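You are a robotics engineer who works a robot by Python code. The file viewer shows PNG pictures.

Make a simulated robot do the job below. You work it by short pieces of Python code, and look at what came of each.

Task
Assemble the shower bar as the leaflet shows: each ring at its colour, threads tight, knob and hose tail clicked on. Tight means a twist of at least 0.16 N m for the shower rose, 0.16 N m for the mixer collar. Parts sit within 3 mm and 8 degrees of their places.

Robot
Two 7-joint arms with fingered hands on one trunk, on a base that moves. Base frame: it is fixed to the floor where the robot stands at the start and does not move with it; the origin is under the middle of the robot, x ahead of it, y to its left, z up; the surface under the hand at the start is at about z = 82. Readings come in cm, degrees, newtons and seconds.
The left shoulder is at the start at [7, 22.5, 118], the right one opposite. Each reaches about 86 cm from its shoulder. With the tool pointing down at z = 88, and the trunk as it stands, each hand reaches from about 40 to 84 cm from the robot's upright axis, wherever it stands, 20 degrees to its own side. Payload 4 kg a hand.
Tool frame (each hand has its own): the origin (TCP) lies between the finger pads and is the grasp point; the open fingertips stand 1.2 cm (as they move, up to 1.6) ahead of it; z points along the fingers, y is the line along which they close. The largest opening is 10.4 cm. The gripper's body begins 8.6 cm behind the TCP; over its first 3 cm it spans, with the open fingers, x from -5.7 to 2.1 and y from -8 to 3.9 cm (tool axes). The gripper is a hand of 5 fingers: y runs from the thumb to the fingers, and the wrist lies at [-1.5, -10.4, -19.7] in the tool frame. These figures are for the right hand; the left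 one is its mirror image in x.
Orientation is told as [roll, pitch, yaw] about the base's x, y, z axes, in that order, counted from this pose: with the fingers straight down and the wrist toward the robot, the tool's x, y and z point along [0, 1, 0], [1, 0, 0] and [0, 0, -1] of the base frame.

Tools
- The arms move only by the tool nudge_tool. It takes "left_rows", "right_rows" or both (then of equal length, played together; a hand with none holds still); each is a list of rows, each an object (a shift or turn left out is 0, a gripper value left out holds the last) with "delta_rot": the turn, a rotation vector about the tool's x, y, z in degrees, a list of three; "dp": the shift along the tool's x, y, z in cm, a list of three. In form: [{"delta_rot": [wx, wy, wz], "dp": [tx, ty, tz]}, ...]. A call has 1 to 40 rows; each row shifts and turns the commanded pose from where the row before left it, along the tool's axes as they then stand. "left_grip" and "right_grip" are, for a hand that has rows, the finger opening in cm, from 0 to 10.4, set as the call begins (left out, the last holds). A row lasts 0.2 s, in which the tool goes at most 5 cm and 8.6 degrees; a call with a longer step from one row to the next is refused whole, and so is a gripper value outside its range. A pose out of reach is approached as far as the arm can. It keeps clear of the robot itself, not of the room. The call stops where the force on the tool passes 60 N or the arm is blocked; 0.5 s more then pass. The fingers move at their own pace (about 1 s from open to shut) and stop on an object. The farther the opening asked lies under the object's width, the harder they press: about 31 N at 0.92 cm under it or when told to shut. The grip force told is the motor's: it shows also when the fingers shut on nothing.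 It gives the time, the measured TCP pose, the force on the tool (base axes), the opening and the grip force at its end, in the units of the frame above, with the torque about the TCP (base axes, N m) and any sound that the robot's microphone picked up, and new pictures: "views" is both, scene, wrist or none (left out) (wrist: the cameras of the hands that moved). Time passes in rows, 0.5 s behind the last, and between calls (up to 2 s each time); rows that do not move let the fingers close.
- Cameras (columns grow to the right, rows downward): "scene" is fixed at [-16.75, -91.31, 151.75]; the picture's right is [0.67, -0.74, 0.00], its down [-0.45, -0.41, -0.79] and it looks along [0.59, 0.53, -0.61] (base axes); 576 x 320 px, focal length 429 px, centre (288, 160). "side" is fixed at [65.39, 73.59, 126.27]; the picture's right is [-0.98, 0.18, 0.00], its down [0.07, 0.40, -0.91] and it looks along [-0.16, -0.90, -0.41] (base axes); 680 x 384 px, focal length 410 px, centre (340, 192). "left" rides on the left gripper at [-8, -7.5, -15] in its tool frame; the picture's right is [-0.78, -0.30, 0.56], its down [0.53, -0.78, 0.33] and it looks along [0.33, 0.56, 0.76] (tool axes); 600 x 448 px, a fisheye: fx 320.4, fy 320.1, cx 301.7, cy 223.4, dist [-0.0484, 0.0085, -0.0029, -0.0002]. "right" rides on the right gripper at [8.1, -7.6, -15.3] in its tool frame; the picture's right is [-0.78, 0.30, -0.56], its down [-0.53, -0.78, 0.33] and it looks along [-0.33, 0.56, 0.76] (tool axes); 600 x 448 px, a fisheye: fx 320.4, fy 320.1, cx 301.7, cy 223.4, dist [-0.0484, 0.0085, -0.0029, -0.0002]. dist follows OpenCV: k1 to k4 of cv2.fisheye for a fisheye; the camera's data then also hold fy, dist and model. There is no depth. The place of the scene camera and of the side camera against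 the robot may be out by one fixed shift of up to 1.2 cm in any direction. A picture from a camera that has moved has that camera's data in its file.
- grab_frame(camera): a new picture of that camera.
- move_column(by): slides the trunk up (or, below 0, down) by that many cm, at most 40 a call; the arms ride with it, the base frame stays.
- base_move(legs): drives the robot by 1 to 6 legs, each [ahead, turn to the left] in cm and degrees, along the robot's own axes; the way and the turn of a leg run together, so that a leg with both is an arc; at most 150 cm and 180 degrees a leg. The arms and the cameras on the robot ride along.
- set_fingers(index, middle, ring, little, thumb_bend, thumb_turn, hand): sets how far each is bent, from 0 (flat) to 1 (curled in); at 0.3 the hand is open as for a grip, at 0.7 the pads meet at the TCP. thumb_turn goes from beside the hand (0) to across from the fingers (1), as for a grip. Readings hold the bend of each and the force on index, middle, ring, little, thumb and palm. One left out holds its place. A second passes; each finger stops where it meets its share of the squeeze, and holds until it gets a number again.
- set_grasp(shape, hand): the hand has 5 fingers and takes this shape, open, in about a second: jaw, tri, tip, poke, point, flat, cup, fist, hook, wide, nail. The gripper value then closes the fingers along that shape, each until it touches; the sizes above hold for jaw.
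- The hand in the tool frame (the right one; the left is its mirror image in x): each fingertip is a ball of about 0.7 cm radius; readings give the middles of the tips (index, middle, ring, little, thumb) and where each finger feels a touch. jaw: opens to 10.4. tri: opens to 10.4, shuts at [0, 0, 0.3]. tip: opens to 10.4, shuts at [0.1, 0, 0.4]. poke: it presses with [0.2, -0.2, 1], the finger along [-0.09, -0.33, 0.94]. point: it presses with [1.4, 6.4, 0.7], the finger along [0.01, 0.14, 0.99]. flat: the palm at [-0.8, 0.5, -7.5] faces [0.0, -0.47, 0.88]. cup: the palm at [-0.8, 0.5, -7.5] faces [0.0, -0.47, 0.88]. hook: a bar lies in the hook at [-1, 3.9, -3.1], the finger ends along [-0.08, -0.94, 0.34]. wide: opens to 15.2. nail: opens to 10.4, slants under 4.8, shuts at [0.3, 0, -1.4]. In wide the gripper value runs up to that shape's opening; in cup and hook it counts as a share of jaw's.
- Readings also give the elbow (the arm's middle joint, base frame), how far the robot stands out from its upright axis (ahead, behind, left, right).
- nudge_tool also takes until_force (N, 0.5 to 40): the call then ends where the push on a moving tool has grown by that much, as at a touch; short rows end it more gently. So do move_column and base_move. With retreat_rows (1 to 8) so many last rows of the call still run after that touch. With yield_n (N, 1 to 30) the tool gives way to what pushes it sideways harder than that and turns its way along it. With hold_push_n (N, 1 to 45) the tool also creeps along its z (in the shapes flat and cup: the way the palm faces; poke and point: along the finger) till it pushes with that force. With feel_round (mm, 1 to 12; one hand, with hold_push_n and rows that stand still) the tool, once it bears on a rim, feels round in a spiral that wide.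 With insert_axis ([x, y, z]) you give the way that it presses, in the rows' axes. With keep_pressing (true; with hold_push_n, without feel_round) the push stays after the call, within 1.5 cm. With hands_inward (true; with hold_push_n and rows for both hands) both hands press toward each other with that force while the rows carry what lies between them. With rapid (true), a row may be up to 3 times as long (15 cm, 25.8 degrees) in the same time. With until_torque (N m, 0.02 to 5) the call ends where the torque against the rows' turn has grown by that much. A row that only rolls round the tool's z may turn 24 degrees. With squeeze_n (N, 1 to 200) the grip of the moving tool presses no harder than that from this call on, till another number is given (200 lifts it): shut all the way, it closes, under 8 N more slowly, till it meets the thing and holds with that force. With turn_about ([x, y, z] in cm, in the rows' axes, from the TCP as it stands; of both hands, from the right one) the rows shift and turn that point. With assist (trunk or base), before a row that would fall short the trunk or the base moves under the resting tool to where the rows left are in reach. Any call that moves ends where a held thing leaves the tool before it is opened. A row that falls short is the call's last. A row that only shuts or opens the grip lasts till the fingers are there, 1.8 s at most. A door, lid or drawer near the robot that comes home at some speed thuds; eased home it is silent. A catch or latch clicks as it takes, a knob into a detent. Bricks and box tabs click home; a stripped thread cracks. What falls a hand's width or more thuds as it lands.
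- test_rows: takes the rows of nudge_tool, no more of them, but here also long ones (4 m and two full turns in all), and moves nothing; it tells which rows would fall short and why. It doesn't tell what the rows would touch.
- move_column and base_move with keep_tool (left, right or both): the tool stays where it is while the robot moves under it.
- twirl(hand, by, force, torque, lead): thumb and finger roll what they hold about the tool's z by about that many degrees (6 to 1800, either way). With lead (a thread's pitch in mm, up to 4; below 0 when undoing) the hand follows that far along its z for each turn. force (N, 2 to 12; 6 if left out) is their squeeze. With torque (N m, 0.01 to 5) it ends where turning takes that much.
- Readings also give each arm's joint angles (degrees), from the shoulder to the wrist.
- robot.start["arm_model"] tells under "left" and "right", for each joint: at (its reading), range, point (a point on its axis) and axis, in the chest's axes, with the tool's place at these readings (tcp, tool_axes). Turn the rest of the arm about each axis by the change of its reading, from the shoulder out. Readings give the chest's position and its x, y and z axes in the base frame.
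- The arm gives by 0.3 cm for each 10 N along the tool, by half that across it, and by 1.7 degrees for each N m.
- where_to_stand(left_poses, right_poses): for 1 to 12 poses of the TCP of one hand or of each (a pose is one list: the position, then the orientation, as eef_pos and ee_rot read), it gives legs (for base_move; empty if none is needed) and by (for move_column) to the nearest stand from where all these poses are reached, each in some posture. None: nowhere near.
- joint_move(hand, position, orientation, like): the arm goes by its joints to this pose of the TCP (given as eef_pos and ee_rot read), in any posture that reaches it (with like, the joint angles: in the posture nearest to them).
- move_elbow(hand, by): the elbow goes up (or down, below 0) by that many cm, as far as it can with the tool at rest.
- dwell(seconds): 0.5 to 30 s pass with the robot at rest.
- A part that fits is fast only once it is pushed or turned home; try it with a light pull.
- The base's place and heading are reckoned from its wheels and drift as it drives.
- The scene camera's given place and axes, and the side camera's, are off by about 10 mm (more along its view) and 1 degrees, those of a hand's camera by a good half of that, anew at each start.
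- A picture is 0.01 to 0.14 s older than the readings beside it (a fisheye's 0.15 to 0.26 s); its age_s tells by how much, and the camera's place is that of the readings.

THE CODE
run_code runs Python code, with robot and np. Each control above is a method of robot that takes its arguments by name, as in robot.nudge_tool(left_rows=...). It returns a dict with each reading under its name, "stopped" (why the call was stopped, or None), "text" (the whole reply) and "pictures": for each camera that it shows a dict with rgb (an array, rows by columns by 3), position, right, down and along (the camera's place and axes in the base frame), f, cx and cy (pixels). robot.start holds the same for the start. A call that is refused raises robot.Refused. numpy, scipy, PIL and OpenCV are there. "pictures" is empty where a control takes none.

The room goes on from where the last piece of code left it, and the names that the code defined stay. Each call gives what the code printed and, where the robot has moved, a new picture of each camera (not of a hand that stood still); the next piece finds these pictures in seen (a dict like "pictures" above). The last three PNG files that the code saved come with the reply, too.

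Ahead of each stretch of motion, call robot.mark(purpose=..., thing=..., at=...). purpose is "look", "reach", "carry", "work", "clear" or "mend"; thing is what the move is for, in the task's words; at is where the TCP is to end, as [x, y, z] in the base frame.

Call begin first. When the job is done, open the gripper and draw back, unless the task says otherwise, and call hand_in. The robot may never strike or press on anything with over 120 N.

Request:
begin()

```text
The code runs in /workdir/runs/start0.
time: 0.0
left_eef_pos: [47.67, 11.74, 106.4]
left_ee_rot: [-0.1, 0.0, 0.1]
left_ft_force: [0.1, 0.5, 0.0]
left_torque: [-0.02, -0.01, -0.02]
left_finger_gap: 10.39
left_grasp_force: 0.0
left_shape: jaw
left_bend: [0.3, 0.3, 0.3, 0.3, 0.3, 0.97]
left_finger forces: [0.0, 0.0, 0.1, 0.0, 0.0, 0.0]
left_fingertips: [[-0.56, 5.77, 0.35], [1.11, 5.93, 0.37], [2.79, 5.97, -0.13], [4.35, 5.71, -1.92], [-0.08, -5.98, 0.16]]
left_joint angles: [69.0, 32.3, -49.2, 126.2, 50.4, -115.2, 66.8]
left_elbow: [34.3, 39.15, 108.85]
right_eef_pos: [49.57, -32.78, 116.49]
right_ee_rot: [0.0, -0.1, 0.1]
right_ft_force: [0.1, 0.3, -0.3]
right_torque: [0.0, -0.01, 0.01]
right_finger_gap: 10.35
right_grasp_force: 0.0
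right_shape: jaw
right_bend: [0.3, 0.3, 0.3, 0.3, 0.3, 0.97]
right_finger forces: [0.0, 0.0, 0.0, 0.0, 0.0, 0.0]
right_fingertips: [[0.68, 5.73, 0.34], [-1.11, 5.88, 0.37], [-2.83, 5.93, 0.05], [-4.3, 5.69, -1.95], [-0.09, -5.92, 0.17]]
right_joint angles: [-10.0, 123.5, 24.6, 113.0, 102.4, -57.3, 39.7]
right_elbow: [12.08, -49.44, 136.32]
trunk travel left (down, up): [-67.5, 26.5]
robot x, y, heading: [0.22, -0.07, 0.1]
stands out: [57.2, 27.0, 46.6, 57.7]
chest position: [0.05, 0.05, 118.05]
chest axes: [[1.0, 0.0, -0.0002], [0.0, 1.0, 0.0001], [0.0002, -0.0001, 1.0]]
at 0 s; pictures: scene, right, left, side
```

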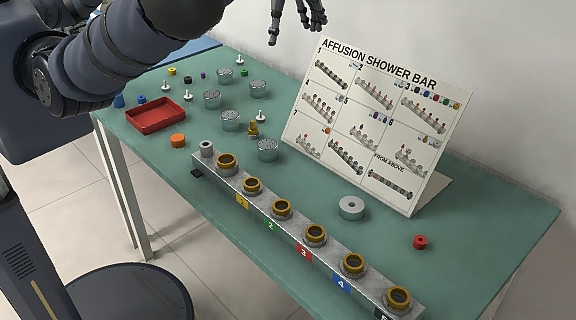

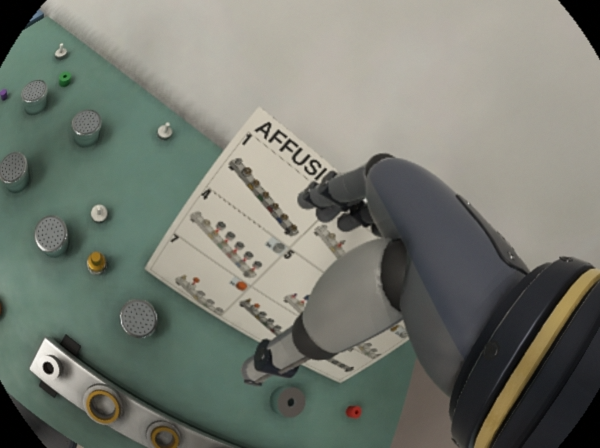

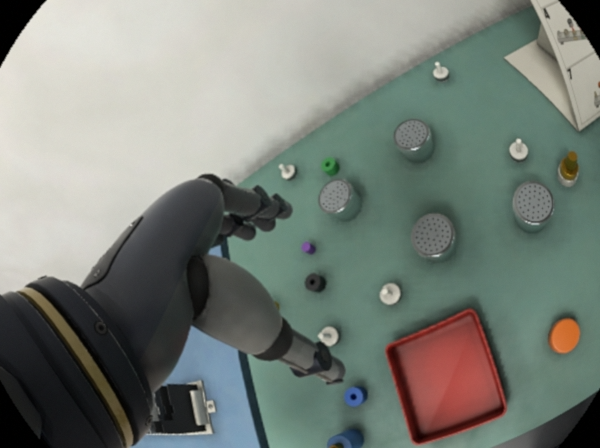

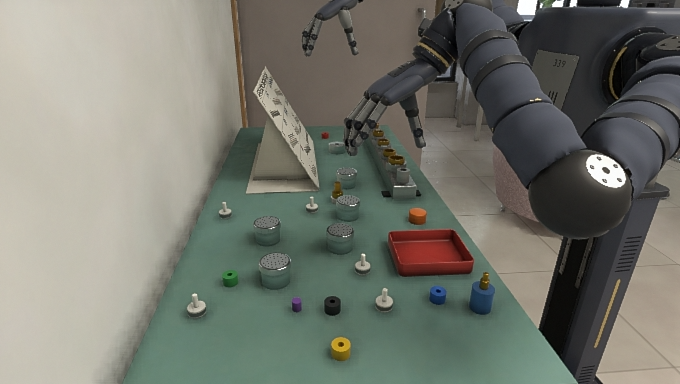

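```python
import numpy as np, cv2
from PIL import Image
st=robot.start
print(st.keys())
P=st['pictures']
for k,v in P.items():
    print(k,{a:(b if a!='rgb' else b.shape) for a,b in v.items()})
def save(rgb,name,box=None,s=3):
    im=Image.fromarray(np.asarray(rgb).astype(np.uint8))
    if box: im=im.crop(box)
    im=im.resize((int(im.width*s),int(im.height*s)),Image.LANCZOS)
    im.save(name)
save(P['scene']['rgb'],'a.png',(270,25,490,225),6)
save(P['right']['rgb'],'b.png',(130,90,430,400),4)
save(P['scene']['rgb'],'c.png',(80,30,450,320),4)
print(st['arm_model'])
```

```text
dict_keys(['stopped', 'text', 'time', 'left_eef_pos', 'left_ee_rot', 'left_ft_force', 'left_torque', 'left_finger_gap', 'left_grasp_force', 'left_shape', 'left_bend', 'left_finger forces', 'left_fingertips', 'left_joint angles', 'left_elbow', 'right_eef_pos', 'right_ee_rot', 'right_ft_force', 'right_torque', 'right_finger_gap', 'right_grasp_force', 'right_shape', 'right_bend', 'right_finger forces', 'right_fingertips', 'right_joint angles', 'right_elbow', 'trunk travel left (down, up)', 'robot x, y, heading', 'stands out', 'chest position', 'chest axes', 'pictures', 'arm_model'])
scene {'position': array([-16.75, -91.31, 151.75]), 'right': array([ 0.6708, -0.7417,  0.    ]), 'down': array([-0.4545, -0.4111, -0.7902]), 'along': array([ 0.586 ,  0.53  , -0.6129]), 'f': 428.7, 'cx': 288.0, 'cy': 160.0, 'age_s': 0.103, 'rgb': (320, 576, 3)}
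right {'position': array([ 41.93, -24.62, 131.78]), 'right': array([ 0.297 , -0.7761,  0.5563]), 'down': array([-0.7768, -0.5352, -0.3319]), 'along': array([ 0.5554, -0.3335, -0.7618]), 'f': 320.4, 'cx': 301.7, 'cy': 223.4, 'fy': 320.1, 'dist': array([-0.0484,  0.0085, -0.0029, -0.0002]), 'model': 'fisheye', 'age_s': 0.206, 'rgb': (448, 600, 3)}
left {'position': array([ 40.06,   3.81, 121.46]), 'right': array([-0.2964, -0.7752, -0.5579]), 'down': array([-0.7769,  0.5354, -0.3313]), 'along': array([ 0.5554,  0.3353, -0.761 ]), 'f': 320.4, 'cx': 301.7, 'cy': 223.4, 'fy': 320.1, 'dist': array([-0.0484,  0.0085, -0.0029, -0.0002]), 'model': 'fisheye', 'age_s': 0.208, 'rgb': (448, 600, 3)}
side {'position': array([ 65.39,  73.59, 126.27]), 'right': array([-0.984 ,  0.1781,  0.    ]), 'down': array([ 0.0728,  0.4021, -0.9127]), 'along': array([-0.1625, -0.8981, -0.4086]), 'f': 410.1, 'cx': 340.0, 'cy': 192.0, 'age_s': 0.101, 'rgb': (384, 680, 3)}
{'left': {'at': [69.03, 32.32, -49.23, 126.15, 50.42, -115.17, 66.84], 'range': [[-66.0, 170.0], [-23.0, 147.0], [-147.0, 147.0], [2.0, 144.0], [-164.0, 164.0], [-115.0, 115.0], [-172.0, 172.0]], 'point': [[6.98, 15.51, 0.01], [6.98, 22.51, 0.01], [14.79, 27.8, -2.99], [34.25, 38.87, -9.04], [36.52, 30.72, -3.49], [37.12, 13.18, 8.19], [40.43, 13.18, 3.8]], 'axis': [[0.0, -1.0, 0.0001], [0.3577, 0.0001, 0.9338], [-0.7892, -0.5346, 0.3023], [0.0552, -0.552, -0.832], [-0.0284, 0.8321, -0.5539], [-0.7341, -0.3934, -0.5534], [-0.602, 0.0, 0.7985]], 'slides': [False, False, False, False, False, False, False], 'tcp': [47.57, 11.68, -11.53], 'tool_axes': [[-0.0001, 1.0, -0.0001], [1.0, 0.0001, 0.0002], [0.0002, -0.0001, -1.0]]}, 'right': {'at': [-9.95, 123.51, 24.62, 112.98, 102.36, -57.28, 39.67], 'range': [[-66.0, 170.0], [-23.0, 147.0],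 [-147.0, 147.0], [2.0, 144.0], [-164.0, 164.0], [-115.0, 115.0], [-172.0, 172.0]], 'point': [[6.98, -15.49, 0.01], [6.98, -22.49, 0.01], [7.92, -30.75, 5.39], [12.04, -49.54, 18.33], [21.32, -45.57, 19.06], [39.07, -34.25, 18.17], [42.38, -34.25, 13.78]], 'axis': [[0.0, -1.0, 0.0001], [-0.985, 0.0, 0.1727], [0.0953, -0.8337, 0.5439], [-0.2794, 0.502, 0.8185], [0.8424, 0.5372, -0.0419], [0.5098, -0.7695, 0.3845], [0.602, -0.0001, -0.7985]], 'slides': [False, False, False, False, False, False, False], 'tcp': [49.52, -32.75, -1.55], 'tool_axes': [[-0.0001, 1.0, -0.0003], [1.0, 0.0001, 0.0003], [0.0003, -0.0003, -1.0]]}}
at 0 s; pictures: a.png, b.png, c.png
```

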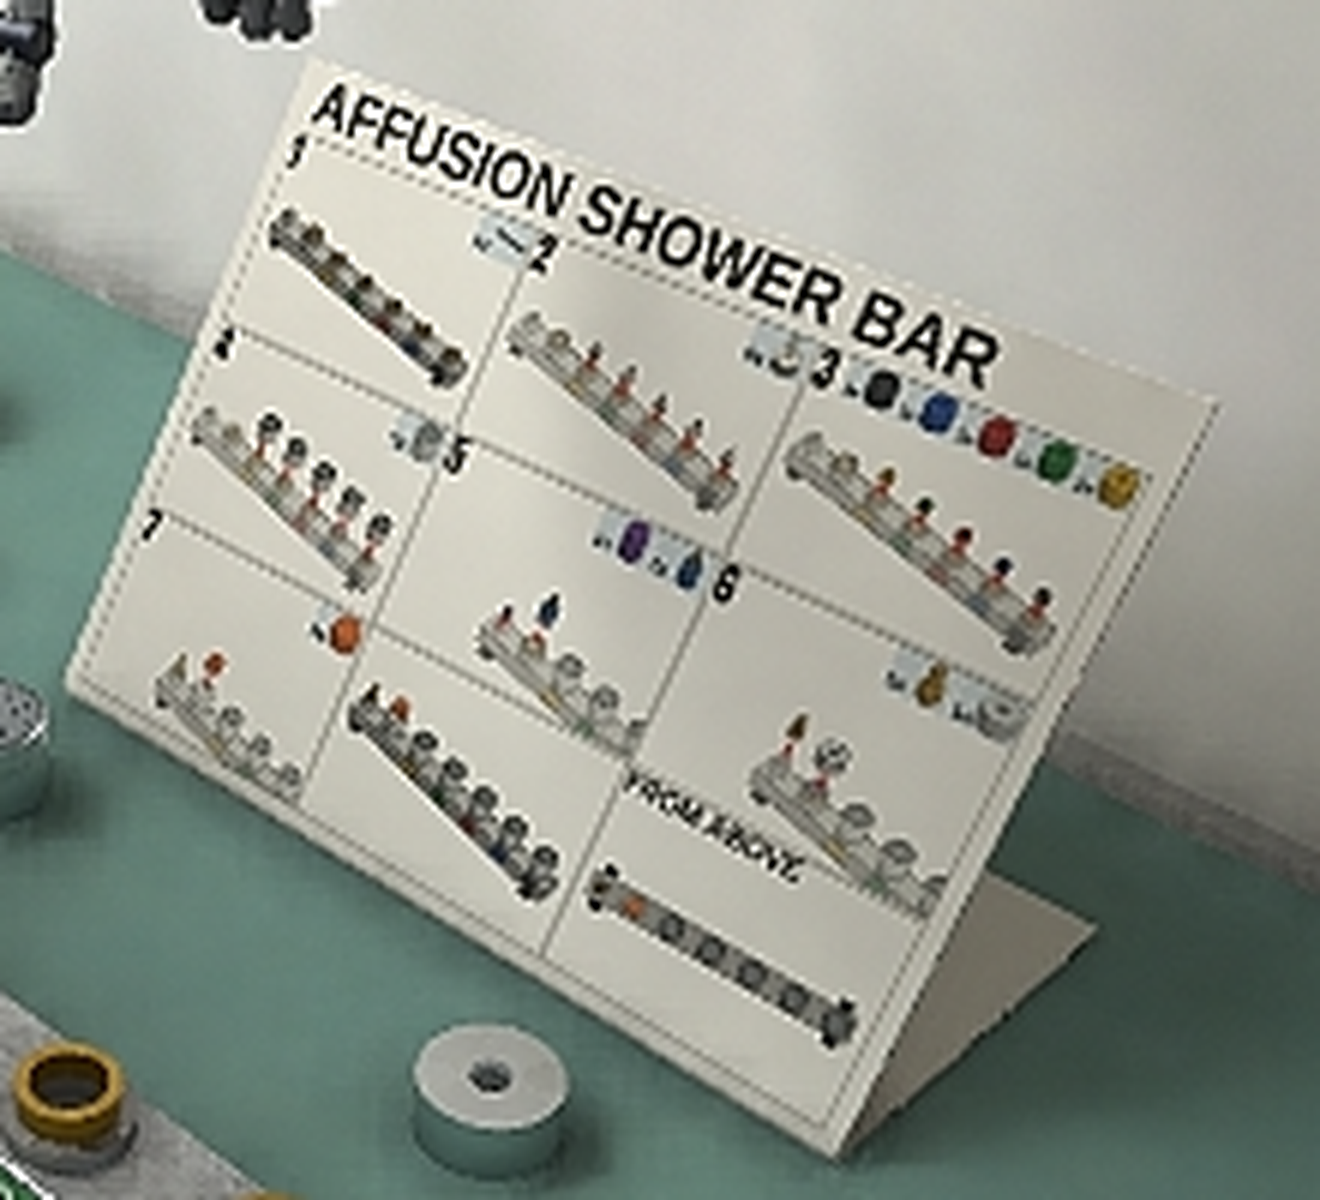

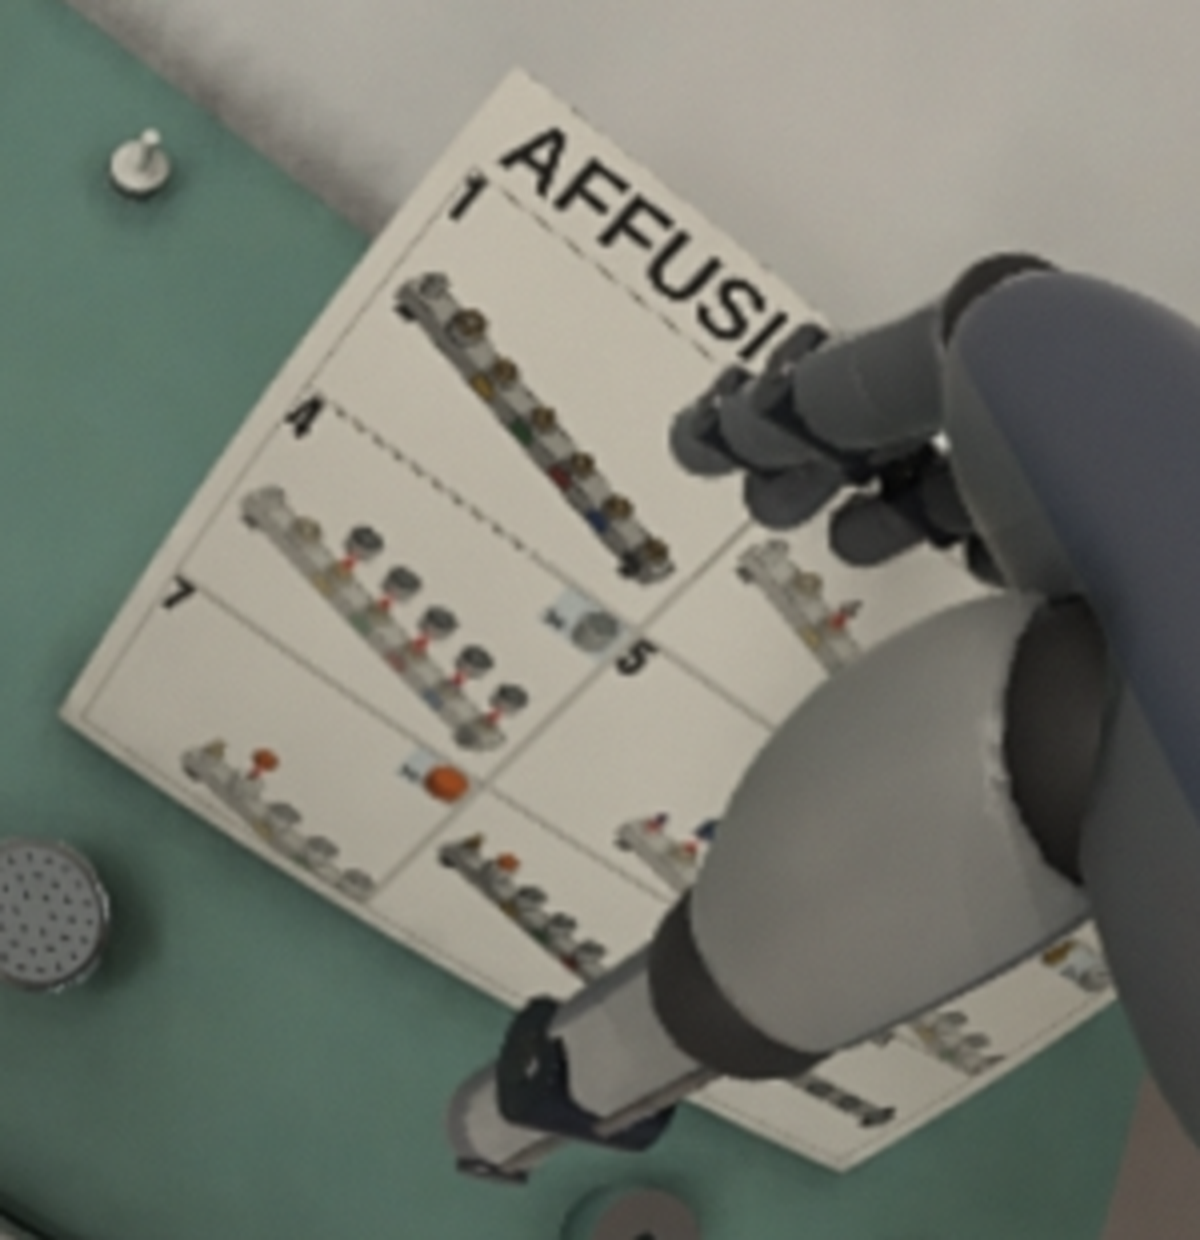

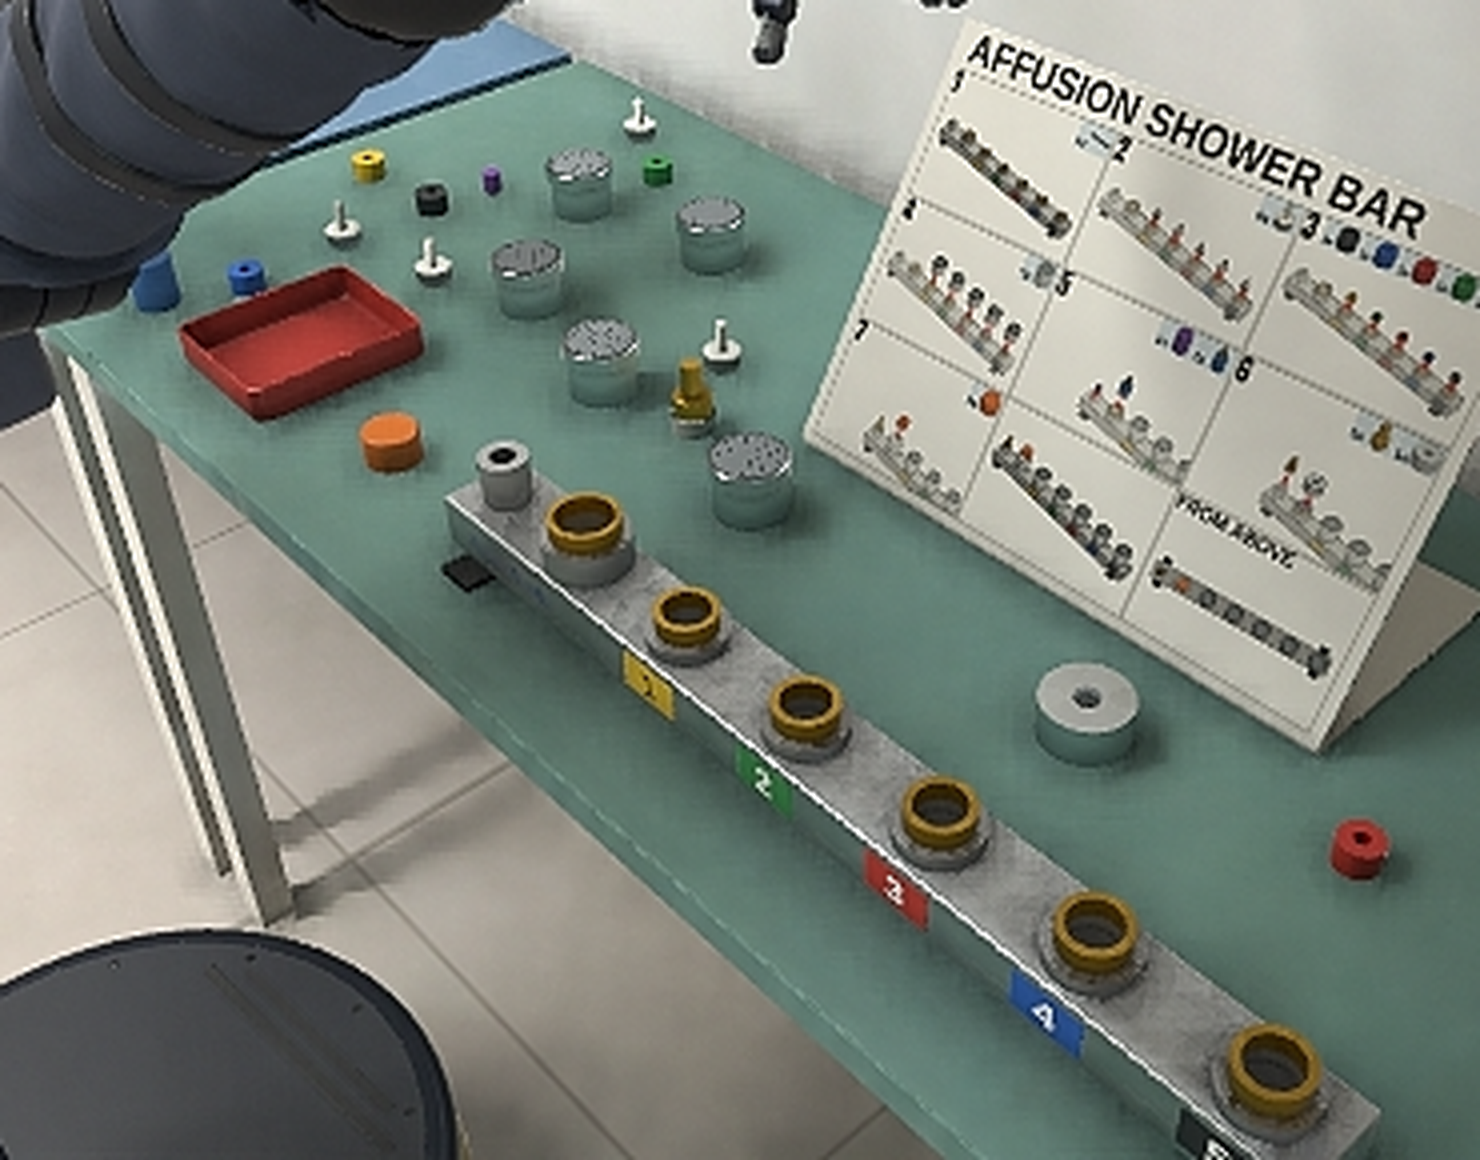

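```python
r=robot.grab_frame(camera='scene')
print(r.keys()); print(r['text'])
import time
def avg(cam,n=8):
    ims=[]
    for i in range(n):
        r=robot.grab_frame(camera=cam)
        p=r['pictures'][cam]
        ims.append(p['rgb'].astype(float))
    q=dict(p); q['rgb']=np.mean(ims,0).round().astype(np.uint8)
    return q
t=time.time()
S0={c:avg(c) for c in ['scene','side','left','right']}
print(time.time()-t)
save(S0['scene']['rgb'],'a.png',(330,70,470,220),9)
save(S0['side']['rgb'],'b.png',(170,110,520,380),4)
save(S0['left']['rgb'],'c.png',(250,40,600,448),3.5)
```

```text
dict_keys(['stopped', 'text', 'taken', 'pictures'])
taken
29.296573638916016
at 0 s; pictures: a.png, b.png, c.png
```

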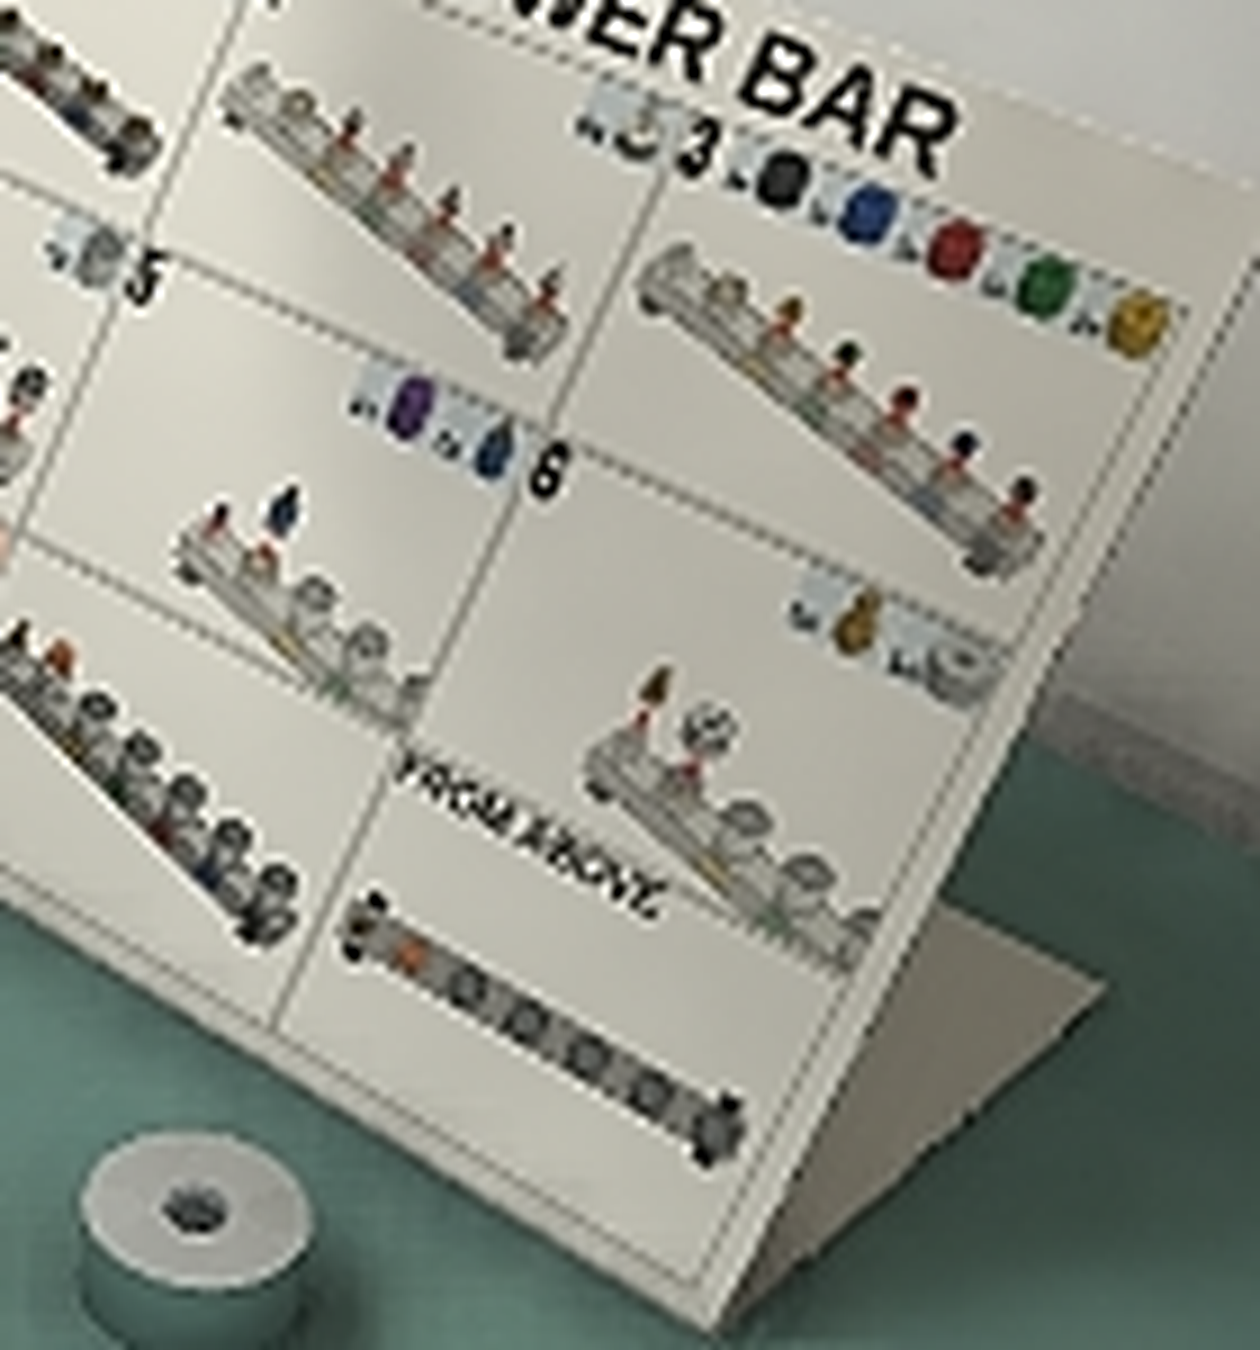

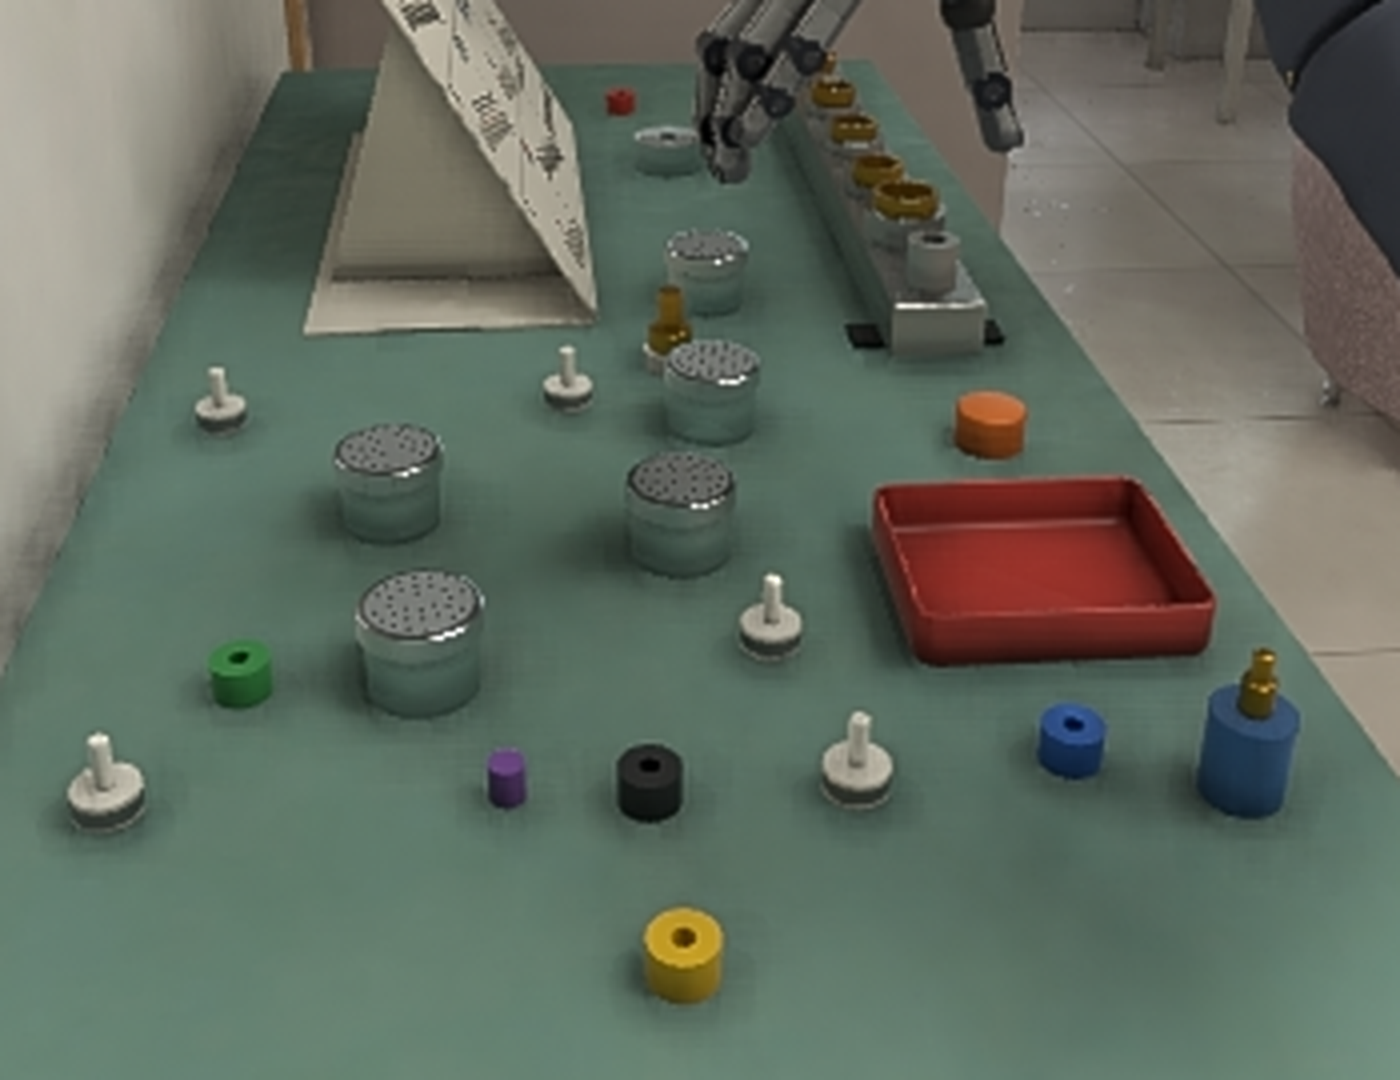

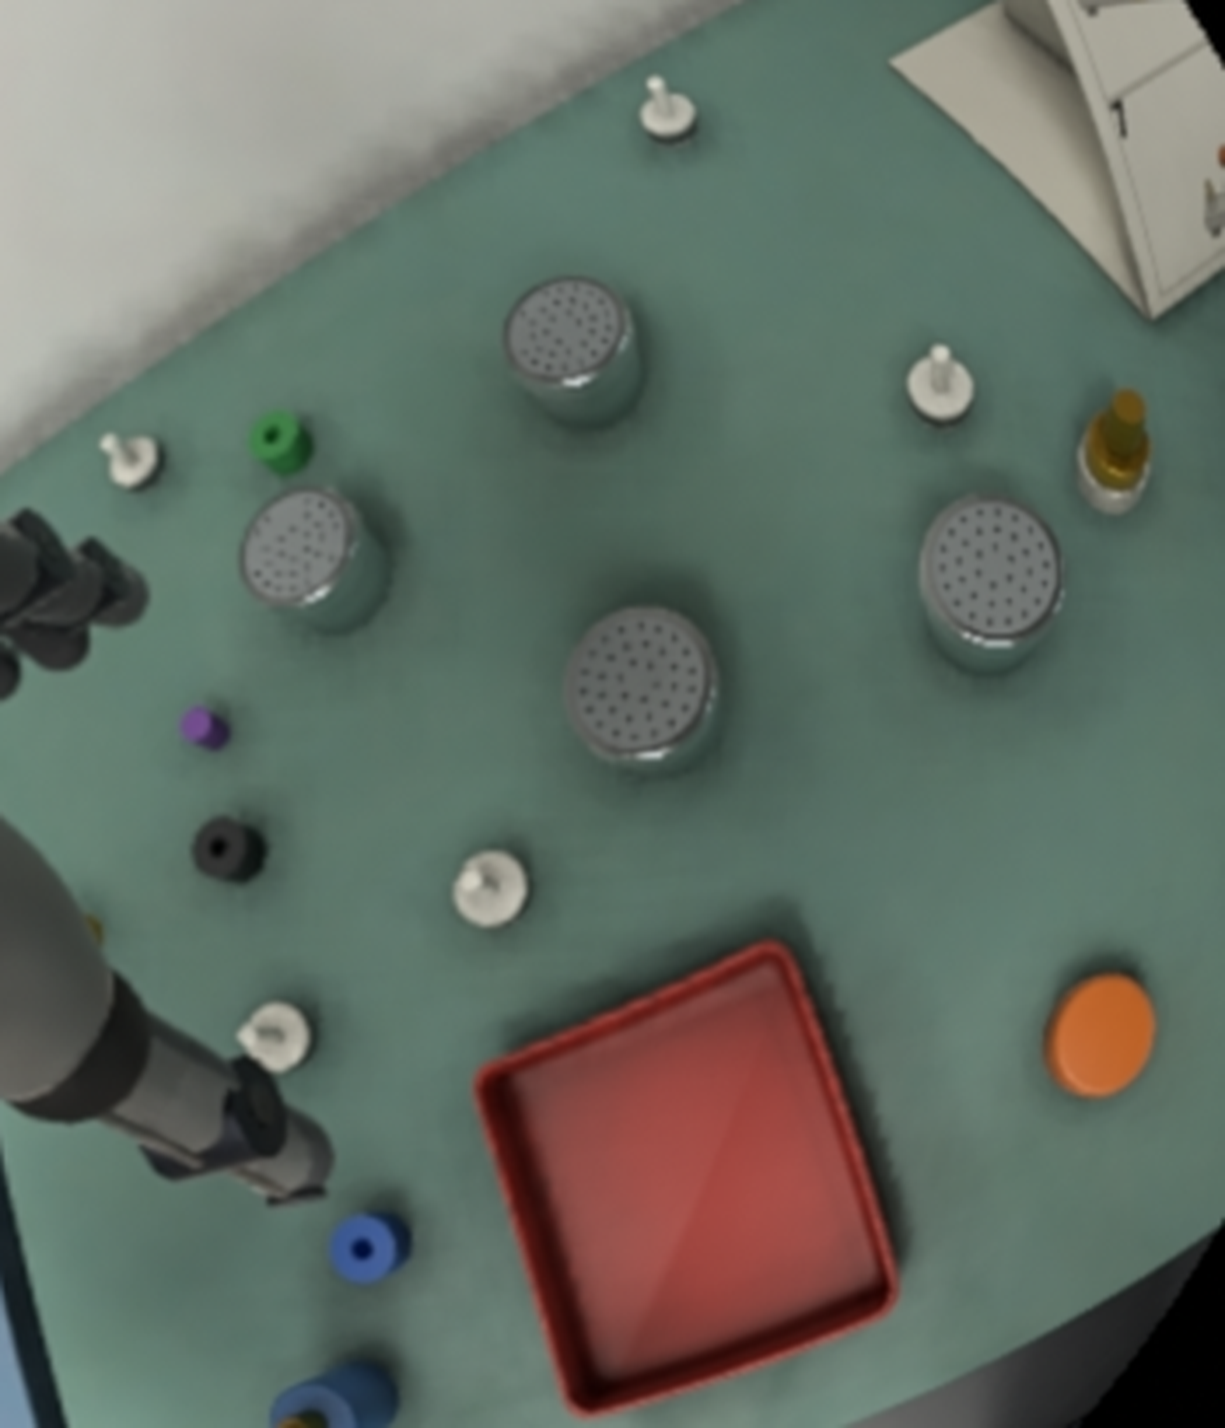

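```python
from scipy.spatial.transform import Rotation as Rot
from scipy.optimize import least_squares
from PIL import ImageDraw
def camR(c):
    R=np.array([c['right'],c['down'],c['along']],float)
    U,_,Vt=np.linalg.svd(R); return U@Vt
def proj(c,X):
    X=np.atleast_2d(np.asarray(X,float))
    Y=(X-c['position'])@camR(c).T
    if c.get('model')=='fisheye':
        r=np.hypot(Y[:,0],Y[:,1]); th=np.arctan2(r,Y[:,2]); k=c['dist']
        td=th*(1+k[0]*th**2+k[1]*th**4+k[2]*th**6+k[3]*th**8)
        s=td/np.maximum(r,1e-9)
        return np.c_[c['f']*Y[:,0]*s+c['cx'],c['fy']*Y[:,1]*s+c['cy']]
    return np.c_[c['f']*Y[:,0]/Y[:,2]+c['cx'],c['f']*Y[:,1]/Y[:,2]+c['cy']]
def ray(c,uv):
    u,v=uv
    if c.get('model')=='fisheye':
        a=(u-c['cx'])/c['f']; b=(v-c['cy'])/c['fy']; td=np.hypot(a,b); th=td; k=c['dist']
        for i in range(30): th=td/(1+k[0]*th**2+k[1]*th**4+k[2]*th**6+k[3]*th**8)
        d=np.array([a/td*np.sin(th),b/td*np.sin(th),np.cos(th)])
    else:
        d=np.array([(u-c['cx'])/c['f'],(v-c['cy'])/c['f'],1]); d/=np.linalg.norm(d)
    return camR(c).T@d
def onz(c,uv,z):
    d=ray(c,uv); return c['position']+d*(z-c['position'][2])/d[2]
def zoom(c,name,box,s,pts=None,step=10,curves=None,gain=1.0):
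    # continuous coords: pixel i covers [i,i+1)
    rgb=np.clip(c['rgb'].astype(float)*gain,0,255).astype(np.uint8)
    im=Image.fromarray(rgb).crop(box); im=im.resize((int(im.width*s),int(im.height*s)),Image.BICUBIC)
    d=ImageDraw.Draw(im)
    if step:
        for x in range((box[0]//step+1)*step,box[2],step):
            d.line([((x-box[0])*s,0),((x-box[0])*s,8)],fill=(255,255,0)); d.text(((x-box[0])*s-8,9),str(x),fill=(255,255,0))
        for y in range((box[1]//step+1)*step,box[3],step):
            d.line([(0,(y-box[1])*s),(8,(y-box[1])*s)],fill=(255,255,0)); d.text((10,(y-box[1])*s-5),str(y),fill=(255,255,0))
    if pts is not None:
        for p in pts:
            x=(p[0]-box[0])*s;y=(p[1]-box[1])*s
            d.line([(x-4,y),(x+4,y)],fill=(255,0,255)); d.line([(x,y-4),(x,y+4)],fill=(255,0,255))
    if curves is not None:
        for cu in curves:
            for p in cu:
                x=(p[0]-box[0])*s;y=(p[1]-box[1])*s
                d.ellipse([x-1,y-1,x+1,y+1],fill=(255,0,255))
    if name: im.save(name)
    return im
zoom(S0['right'],'a.png',(0,20,220,250),6)
zoom(S0['right'],'b.png',(0,230,400,448),4)
zoom(S0['side'],'c.png',(300,115,440,225),10)
```

```text
at 0 s; pictures: a.png, b.png, c.png
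```

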